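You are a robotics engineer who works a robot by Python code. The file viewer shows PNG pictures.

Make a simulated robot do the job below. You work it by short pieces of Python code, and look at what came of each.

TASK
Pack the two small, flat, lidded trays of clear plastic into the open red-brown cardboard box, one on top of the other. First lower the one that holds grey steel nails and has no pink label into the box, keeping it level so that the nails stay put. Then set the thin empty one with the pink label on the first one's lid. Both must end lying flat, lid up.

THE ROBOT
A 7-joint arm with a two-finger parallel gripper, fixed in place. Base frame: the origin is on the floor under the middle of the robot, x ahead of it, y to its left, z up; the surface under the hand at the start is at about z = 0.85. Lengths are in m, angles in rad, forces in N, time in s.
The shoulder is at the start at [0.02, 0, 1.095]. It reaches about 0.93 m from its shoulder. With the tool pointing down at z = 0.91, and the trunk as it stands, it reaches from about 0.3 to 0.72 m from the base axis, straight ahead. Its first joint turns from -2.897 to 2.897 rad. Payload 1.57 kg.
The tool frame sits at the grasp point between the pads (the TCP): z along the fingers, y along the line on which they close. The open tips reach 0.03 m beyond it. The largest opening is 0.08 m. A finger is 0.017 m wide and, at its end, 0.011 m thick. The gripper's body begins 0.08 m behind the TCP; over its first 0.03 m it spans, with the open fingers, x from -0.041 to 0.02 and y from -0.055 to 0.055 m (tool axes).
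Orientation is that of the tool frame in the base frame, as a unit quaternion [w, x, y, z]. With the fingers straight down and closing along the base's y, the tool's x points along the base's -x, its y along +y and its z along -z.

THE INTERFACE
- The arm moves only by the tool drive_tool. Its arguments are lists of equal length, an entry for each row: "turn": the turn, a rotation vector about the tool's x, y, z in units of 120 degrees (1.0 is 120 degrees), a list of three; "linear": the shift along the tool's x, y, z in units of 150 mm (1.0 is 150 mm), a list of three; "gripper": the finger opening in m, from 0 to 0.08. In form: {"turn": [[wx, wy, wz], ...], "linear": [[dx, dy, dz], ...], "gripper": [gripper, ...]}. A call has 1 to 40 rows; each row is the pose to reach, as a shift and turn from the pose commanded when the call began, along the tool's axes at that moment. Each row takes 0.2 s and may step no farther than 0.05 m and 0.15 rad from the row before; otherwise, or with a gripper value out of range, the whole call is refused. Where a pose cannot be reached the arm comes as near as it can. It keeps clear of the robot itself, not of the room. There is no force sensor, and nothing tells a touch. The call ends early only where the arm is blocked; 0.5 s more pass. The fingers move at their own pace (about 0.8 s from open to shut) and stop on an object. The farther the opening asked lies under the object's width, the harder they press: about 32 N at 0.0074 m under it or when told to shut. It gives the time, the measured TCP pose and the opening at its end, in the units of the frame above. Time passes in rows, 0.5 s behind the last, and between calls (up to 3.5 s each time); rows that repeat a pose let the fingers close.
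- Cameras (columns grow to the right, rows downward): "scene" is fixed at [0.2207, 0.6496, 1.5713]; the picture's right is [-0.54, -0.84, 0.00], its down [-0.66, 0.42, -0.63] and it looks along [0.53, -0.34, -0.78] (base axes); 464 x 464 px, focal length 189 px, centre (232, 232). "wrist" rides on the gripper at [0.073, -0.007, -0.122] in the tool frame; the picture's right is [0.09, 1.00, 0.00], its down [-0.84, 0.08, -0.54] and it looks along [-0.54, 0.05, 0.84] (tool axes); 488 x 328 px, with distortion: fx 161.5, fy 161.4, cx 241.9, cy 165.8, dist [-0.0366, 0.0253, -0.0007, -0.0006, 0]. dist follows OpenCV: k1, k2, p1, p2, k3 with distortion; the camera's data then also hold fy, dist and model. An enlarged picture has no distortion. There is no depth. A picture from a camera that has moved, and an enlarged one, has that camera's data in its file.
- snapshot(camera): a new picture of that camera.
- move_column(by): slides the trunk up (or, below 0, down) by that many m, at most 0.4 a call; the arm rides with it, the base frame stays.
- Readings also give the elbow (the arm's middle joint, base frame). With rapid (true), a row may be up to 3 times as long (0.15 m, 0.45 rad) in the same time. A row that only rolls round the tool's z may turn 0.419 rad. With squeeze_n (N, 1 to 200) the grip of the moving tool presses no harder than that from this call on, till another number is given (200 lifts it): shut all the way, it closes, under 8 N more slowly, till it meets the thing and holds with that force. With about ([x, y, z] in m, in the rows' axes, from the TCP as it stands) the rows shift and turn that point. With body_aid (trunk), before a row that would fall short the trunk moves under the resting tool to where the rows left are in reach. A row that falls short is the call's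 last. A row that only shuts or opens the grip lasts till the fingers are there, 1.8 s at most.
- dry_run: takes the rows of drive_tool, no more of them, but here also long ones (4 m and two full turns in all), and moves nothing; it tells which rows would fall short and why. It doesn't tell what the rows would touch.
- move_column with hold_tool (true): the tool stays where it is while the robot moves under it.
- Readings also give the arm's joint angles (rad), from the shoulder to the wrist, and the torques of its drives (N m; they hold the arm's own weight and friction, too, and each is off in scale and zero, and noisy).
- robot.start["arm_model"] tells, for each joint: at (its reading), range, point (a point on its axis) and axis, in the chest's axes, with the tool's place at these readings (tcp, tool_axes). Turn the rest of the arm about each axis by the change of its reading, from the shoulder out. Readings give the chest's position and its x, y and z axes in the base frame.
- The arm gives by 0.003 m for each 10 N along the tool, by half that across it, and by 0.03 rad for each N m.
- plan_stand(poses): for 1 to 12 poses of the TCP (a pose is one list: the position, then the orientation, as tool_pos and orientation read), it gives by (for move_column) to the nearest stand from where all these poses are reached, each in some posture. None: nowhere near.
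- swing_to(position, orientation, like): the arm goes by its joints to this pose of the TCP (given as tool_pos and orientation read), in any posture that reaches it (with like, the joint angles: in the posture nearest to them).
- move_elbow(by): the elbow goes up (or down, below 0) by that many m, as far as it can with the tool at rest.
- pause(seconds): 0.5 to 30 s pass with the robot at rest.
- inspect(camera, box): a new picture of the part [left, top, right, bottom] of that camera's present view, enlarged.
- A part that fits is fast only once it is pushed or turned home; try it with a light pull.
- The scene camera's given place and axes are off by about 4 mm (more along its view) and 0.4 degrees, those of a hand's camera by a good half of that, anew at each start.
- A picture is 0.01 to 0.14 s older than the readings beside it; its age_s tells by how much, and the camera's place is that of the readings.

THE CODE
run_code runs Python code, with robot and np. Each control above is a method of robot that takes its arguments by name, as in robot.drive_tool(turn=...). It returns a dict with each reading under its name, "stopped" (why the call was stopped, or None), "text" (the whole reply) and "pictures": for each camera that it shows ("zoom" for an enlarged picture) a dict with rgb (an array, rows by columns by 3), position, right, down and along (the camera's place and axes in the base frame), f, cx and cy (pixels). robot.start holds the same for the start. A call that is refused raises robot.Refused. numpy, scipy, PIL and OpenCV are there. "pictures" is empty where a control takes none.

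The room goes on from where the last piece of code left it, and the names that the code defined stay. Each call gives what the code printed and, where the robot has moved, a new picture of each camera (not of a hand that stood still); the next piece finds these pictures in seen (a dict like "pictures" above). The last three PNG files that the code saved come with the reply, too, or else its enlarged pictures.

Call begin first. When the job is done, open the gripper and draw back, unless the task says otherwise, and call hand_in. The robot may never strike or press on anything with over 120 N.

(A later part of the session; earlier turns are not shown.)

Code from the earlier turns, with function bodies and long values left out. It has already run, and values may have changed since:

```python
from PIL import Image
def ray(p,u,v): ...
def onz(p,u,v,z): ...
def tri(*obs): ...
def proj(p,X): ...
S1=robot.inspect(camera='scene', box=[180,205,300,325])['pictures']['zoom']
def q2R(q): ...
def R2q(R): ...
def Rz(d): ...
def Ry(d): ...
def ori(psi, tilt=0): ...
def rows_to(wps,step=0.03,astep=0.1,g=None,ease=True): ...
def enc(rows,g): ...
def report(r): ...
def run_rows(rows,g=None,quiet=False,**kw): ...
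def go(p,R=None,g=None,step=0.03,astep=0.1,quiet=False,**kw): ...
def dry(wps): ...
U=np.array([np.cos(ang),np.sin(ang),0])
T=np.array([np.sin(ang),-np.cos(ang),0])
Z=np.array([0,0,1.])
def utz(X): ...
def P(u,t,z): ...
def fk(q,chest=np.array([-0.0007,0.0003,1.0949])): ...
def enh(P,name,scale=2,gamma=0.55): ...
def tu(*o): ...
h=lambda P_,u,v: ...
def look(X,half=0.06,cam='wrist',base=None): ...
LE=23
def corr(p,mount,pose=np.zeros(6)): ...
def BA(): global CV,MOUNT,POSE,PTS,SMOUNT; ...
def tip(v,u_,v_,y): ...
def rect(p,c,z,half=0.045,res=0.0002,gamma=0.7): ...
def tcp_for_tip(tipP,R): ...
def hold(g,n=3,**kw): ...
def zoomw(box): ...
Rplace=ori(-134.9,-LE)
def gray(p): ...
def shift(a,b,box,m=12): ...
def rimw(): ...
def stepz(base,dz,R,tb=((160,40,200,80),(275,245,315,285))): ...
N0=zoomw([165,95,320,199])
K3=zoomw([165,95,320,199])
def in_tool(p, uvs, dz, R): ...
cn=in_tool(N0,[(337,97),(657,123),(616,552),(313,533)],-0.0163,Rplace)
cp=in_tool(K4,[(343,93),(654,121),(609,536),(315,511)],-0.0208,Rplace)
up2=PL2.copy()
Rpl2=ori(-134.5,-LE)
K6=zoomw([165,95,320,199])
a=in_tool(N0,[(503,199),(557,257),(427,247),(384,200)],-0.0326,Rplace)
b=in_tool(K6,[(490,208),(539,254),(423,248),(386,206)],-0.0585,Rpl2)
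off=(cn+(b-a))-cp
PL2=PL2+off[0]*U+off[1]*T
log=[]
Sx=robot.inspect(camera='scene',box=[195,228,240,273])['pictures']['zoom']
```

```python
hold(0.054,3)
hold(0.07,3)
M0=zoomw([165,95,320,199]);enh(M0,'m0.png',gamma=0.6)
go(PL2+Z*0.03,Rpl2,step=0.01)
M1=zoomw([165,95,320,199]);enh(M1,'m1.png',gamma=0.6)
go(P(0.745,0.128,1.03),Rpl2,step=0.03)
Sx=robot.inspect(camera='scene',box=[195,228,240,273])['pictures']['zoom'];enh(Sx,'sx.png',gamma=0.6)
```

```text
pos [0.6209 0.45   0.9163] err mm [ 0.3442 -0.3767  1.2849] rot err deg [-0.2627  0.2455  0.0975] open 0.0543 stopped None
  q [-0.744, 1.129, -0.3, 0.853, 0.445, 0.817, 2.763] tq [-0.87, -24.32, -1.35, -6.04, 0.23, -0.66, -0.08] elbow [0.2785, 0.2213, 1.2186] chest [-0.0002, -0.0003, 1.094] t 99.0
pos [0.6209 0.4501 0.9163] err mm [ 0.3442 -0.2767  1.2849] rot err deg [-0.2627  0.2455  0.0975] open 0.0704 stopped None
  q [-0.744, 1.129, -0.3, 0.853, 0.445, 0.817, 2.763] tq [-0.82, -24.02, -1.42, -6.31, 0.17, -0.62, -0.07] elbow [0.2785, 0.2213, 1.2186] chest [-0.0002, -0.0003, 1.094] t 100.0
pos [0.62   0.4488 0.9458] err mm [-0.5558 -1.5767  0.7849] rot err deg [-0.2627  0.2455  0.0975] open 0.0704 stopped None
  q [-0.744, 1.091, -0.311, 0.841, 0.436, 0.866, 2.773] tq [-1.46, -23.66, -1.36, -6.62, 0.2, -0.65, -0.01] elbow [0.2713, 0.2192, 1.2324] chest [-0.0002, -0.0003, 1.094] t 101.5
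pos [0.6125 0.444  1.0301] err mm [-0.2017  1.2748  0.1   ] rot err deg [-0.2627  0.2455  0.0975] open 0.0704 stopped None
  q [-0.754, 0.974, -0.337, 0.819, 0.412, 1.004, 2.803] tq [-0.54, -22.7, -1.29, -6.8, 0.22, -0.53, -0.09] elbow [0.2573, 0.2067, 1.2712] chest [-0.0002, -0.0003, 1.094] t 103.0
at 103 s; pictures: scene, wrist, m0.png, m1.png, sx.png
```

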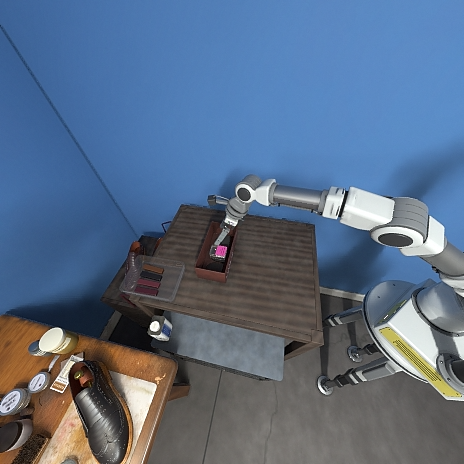

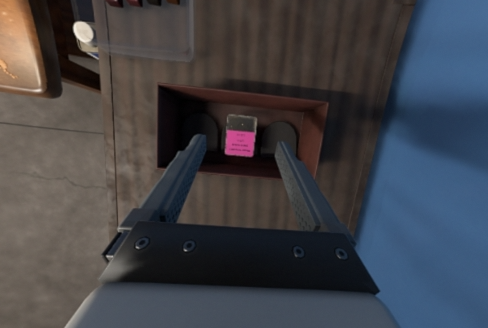

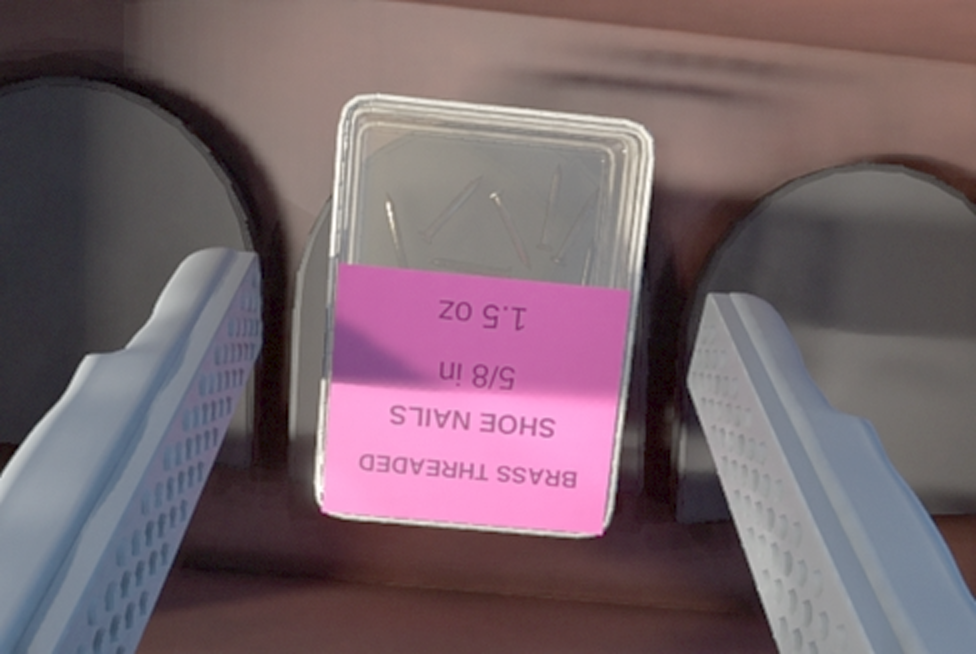

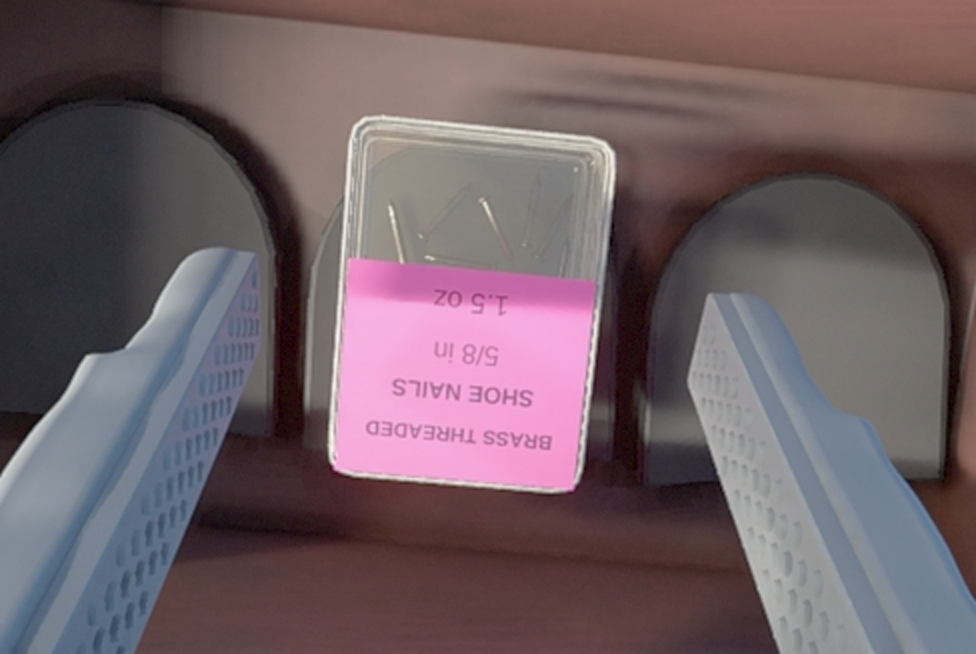

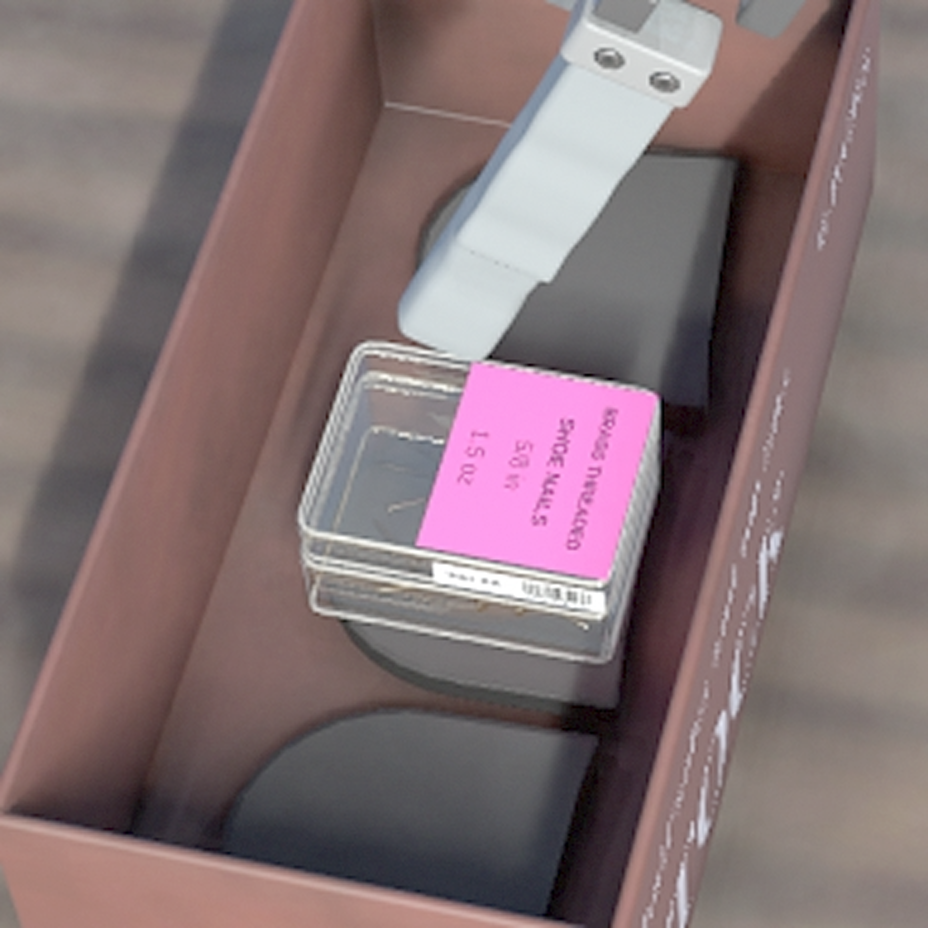

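```python
go(P(0.55,0.12,1.13),ori(-60,-10),g=0.08,step=0.045,astep=0.14)
robot.pause(seconds=3)
Sf=robot.inspect(camera='scene', box=[180,205,300,325])['pictures']['zoom']
Image.fromarray(np.hstack([S1['rgb'],Sf['rgb']])).save('cmp.png')
Sx=robot.inspect(camera='scene',box=[195,228,240,273])['pictures']['zoom'];enh(Sx,'sx.png',gamma=0.6)
```

```text
pos [0.471  0.3086 1.1303] err mm [ 0.4484 -0.4004  0.3   ] rot err deg [0.0796 0.0196 0.1229] open 0.0802 stopped None
  q [-0.571, 0.51, -0.065, 1.279, 0.211, 1.361, 1.515] tq [-0.55, -17.03, 0.2, -6.58, 0.18, 0.09, -0.06] elbow [0.1931, 0.1097, 1.3906] chest [-0.0002, -0.0003, 1.094] t 106.2
at 109 s; pictures: scene, wrist, cmp.png, sx.png
```

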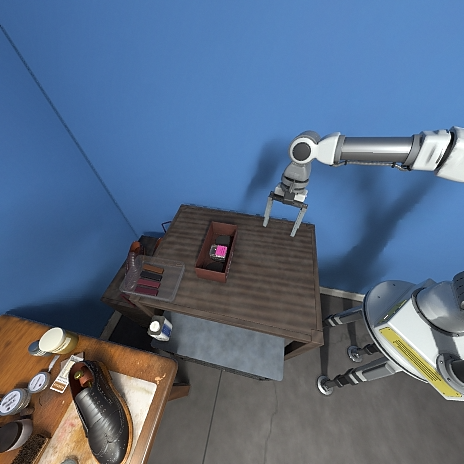

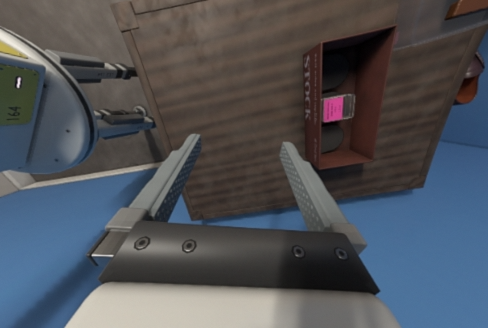

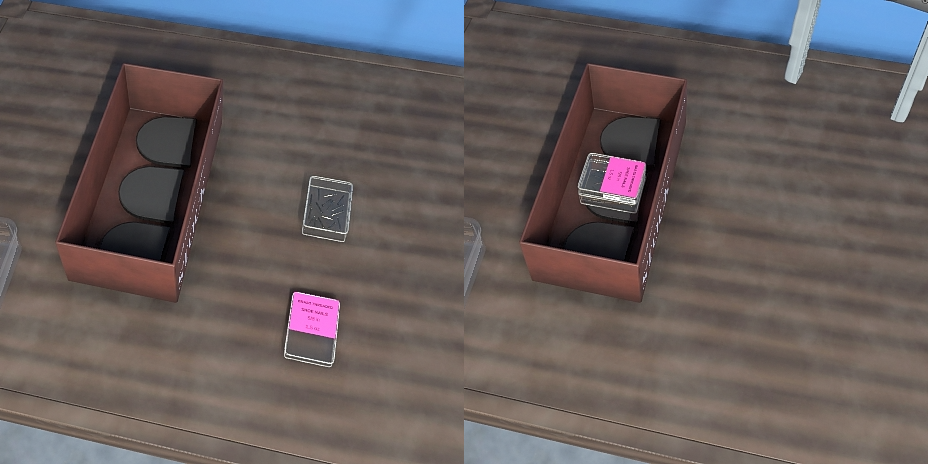

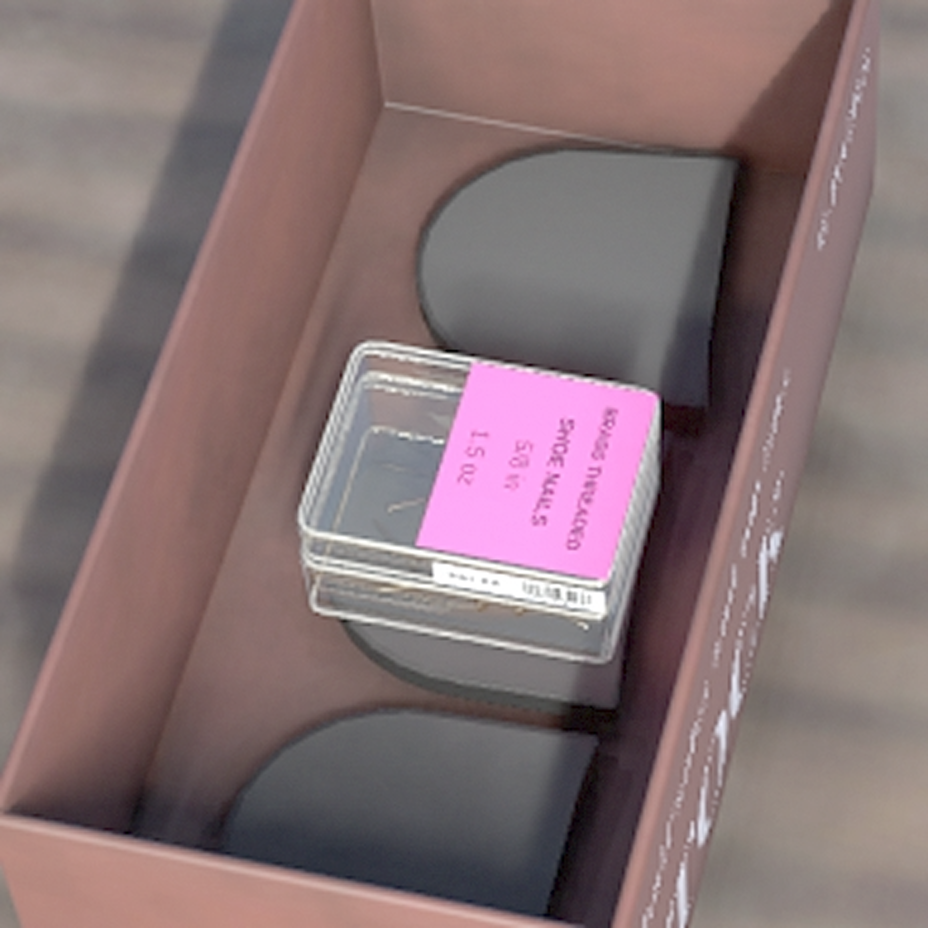

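Request:
hand_in()

```text
Handed in.
```

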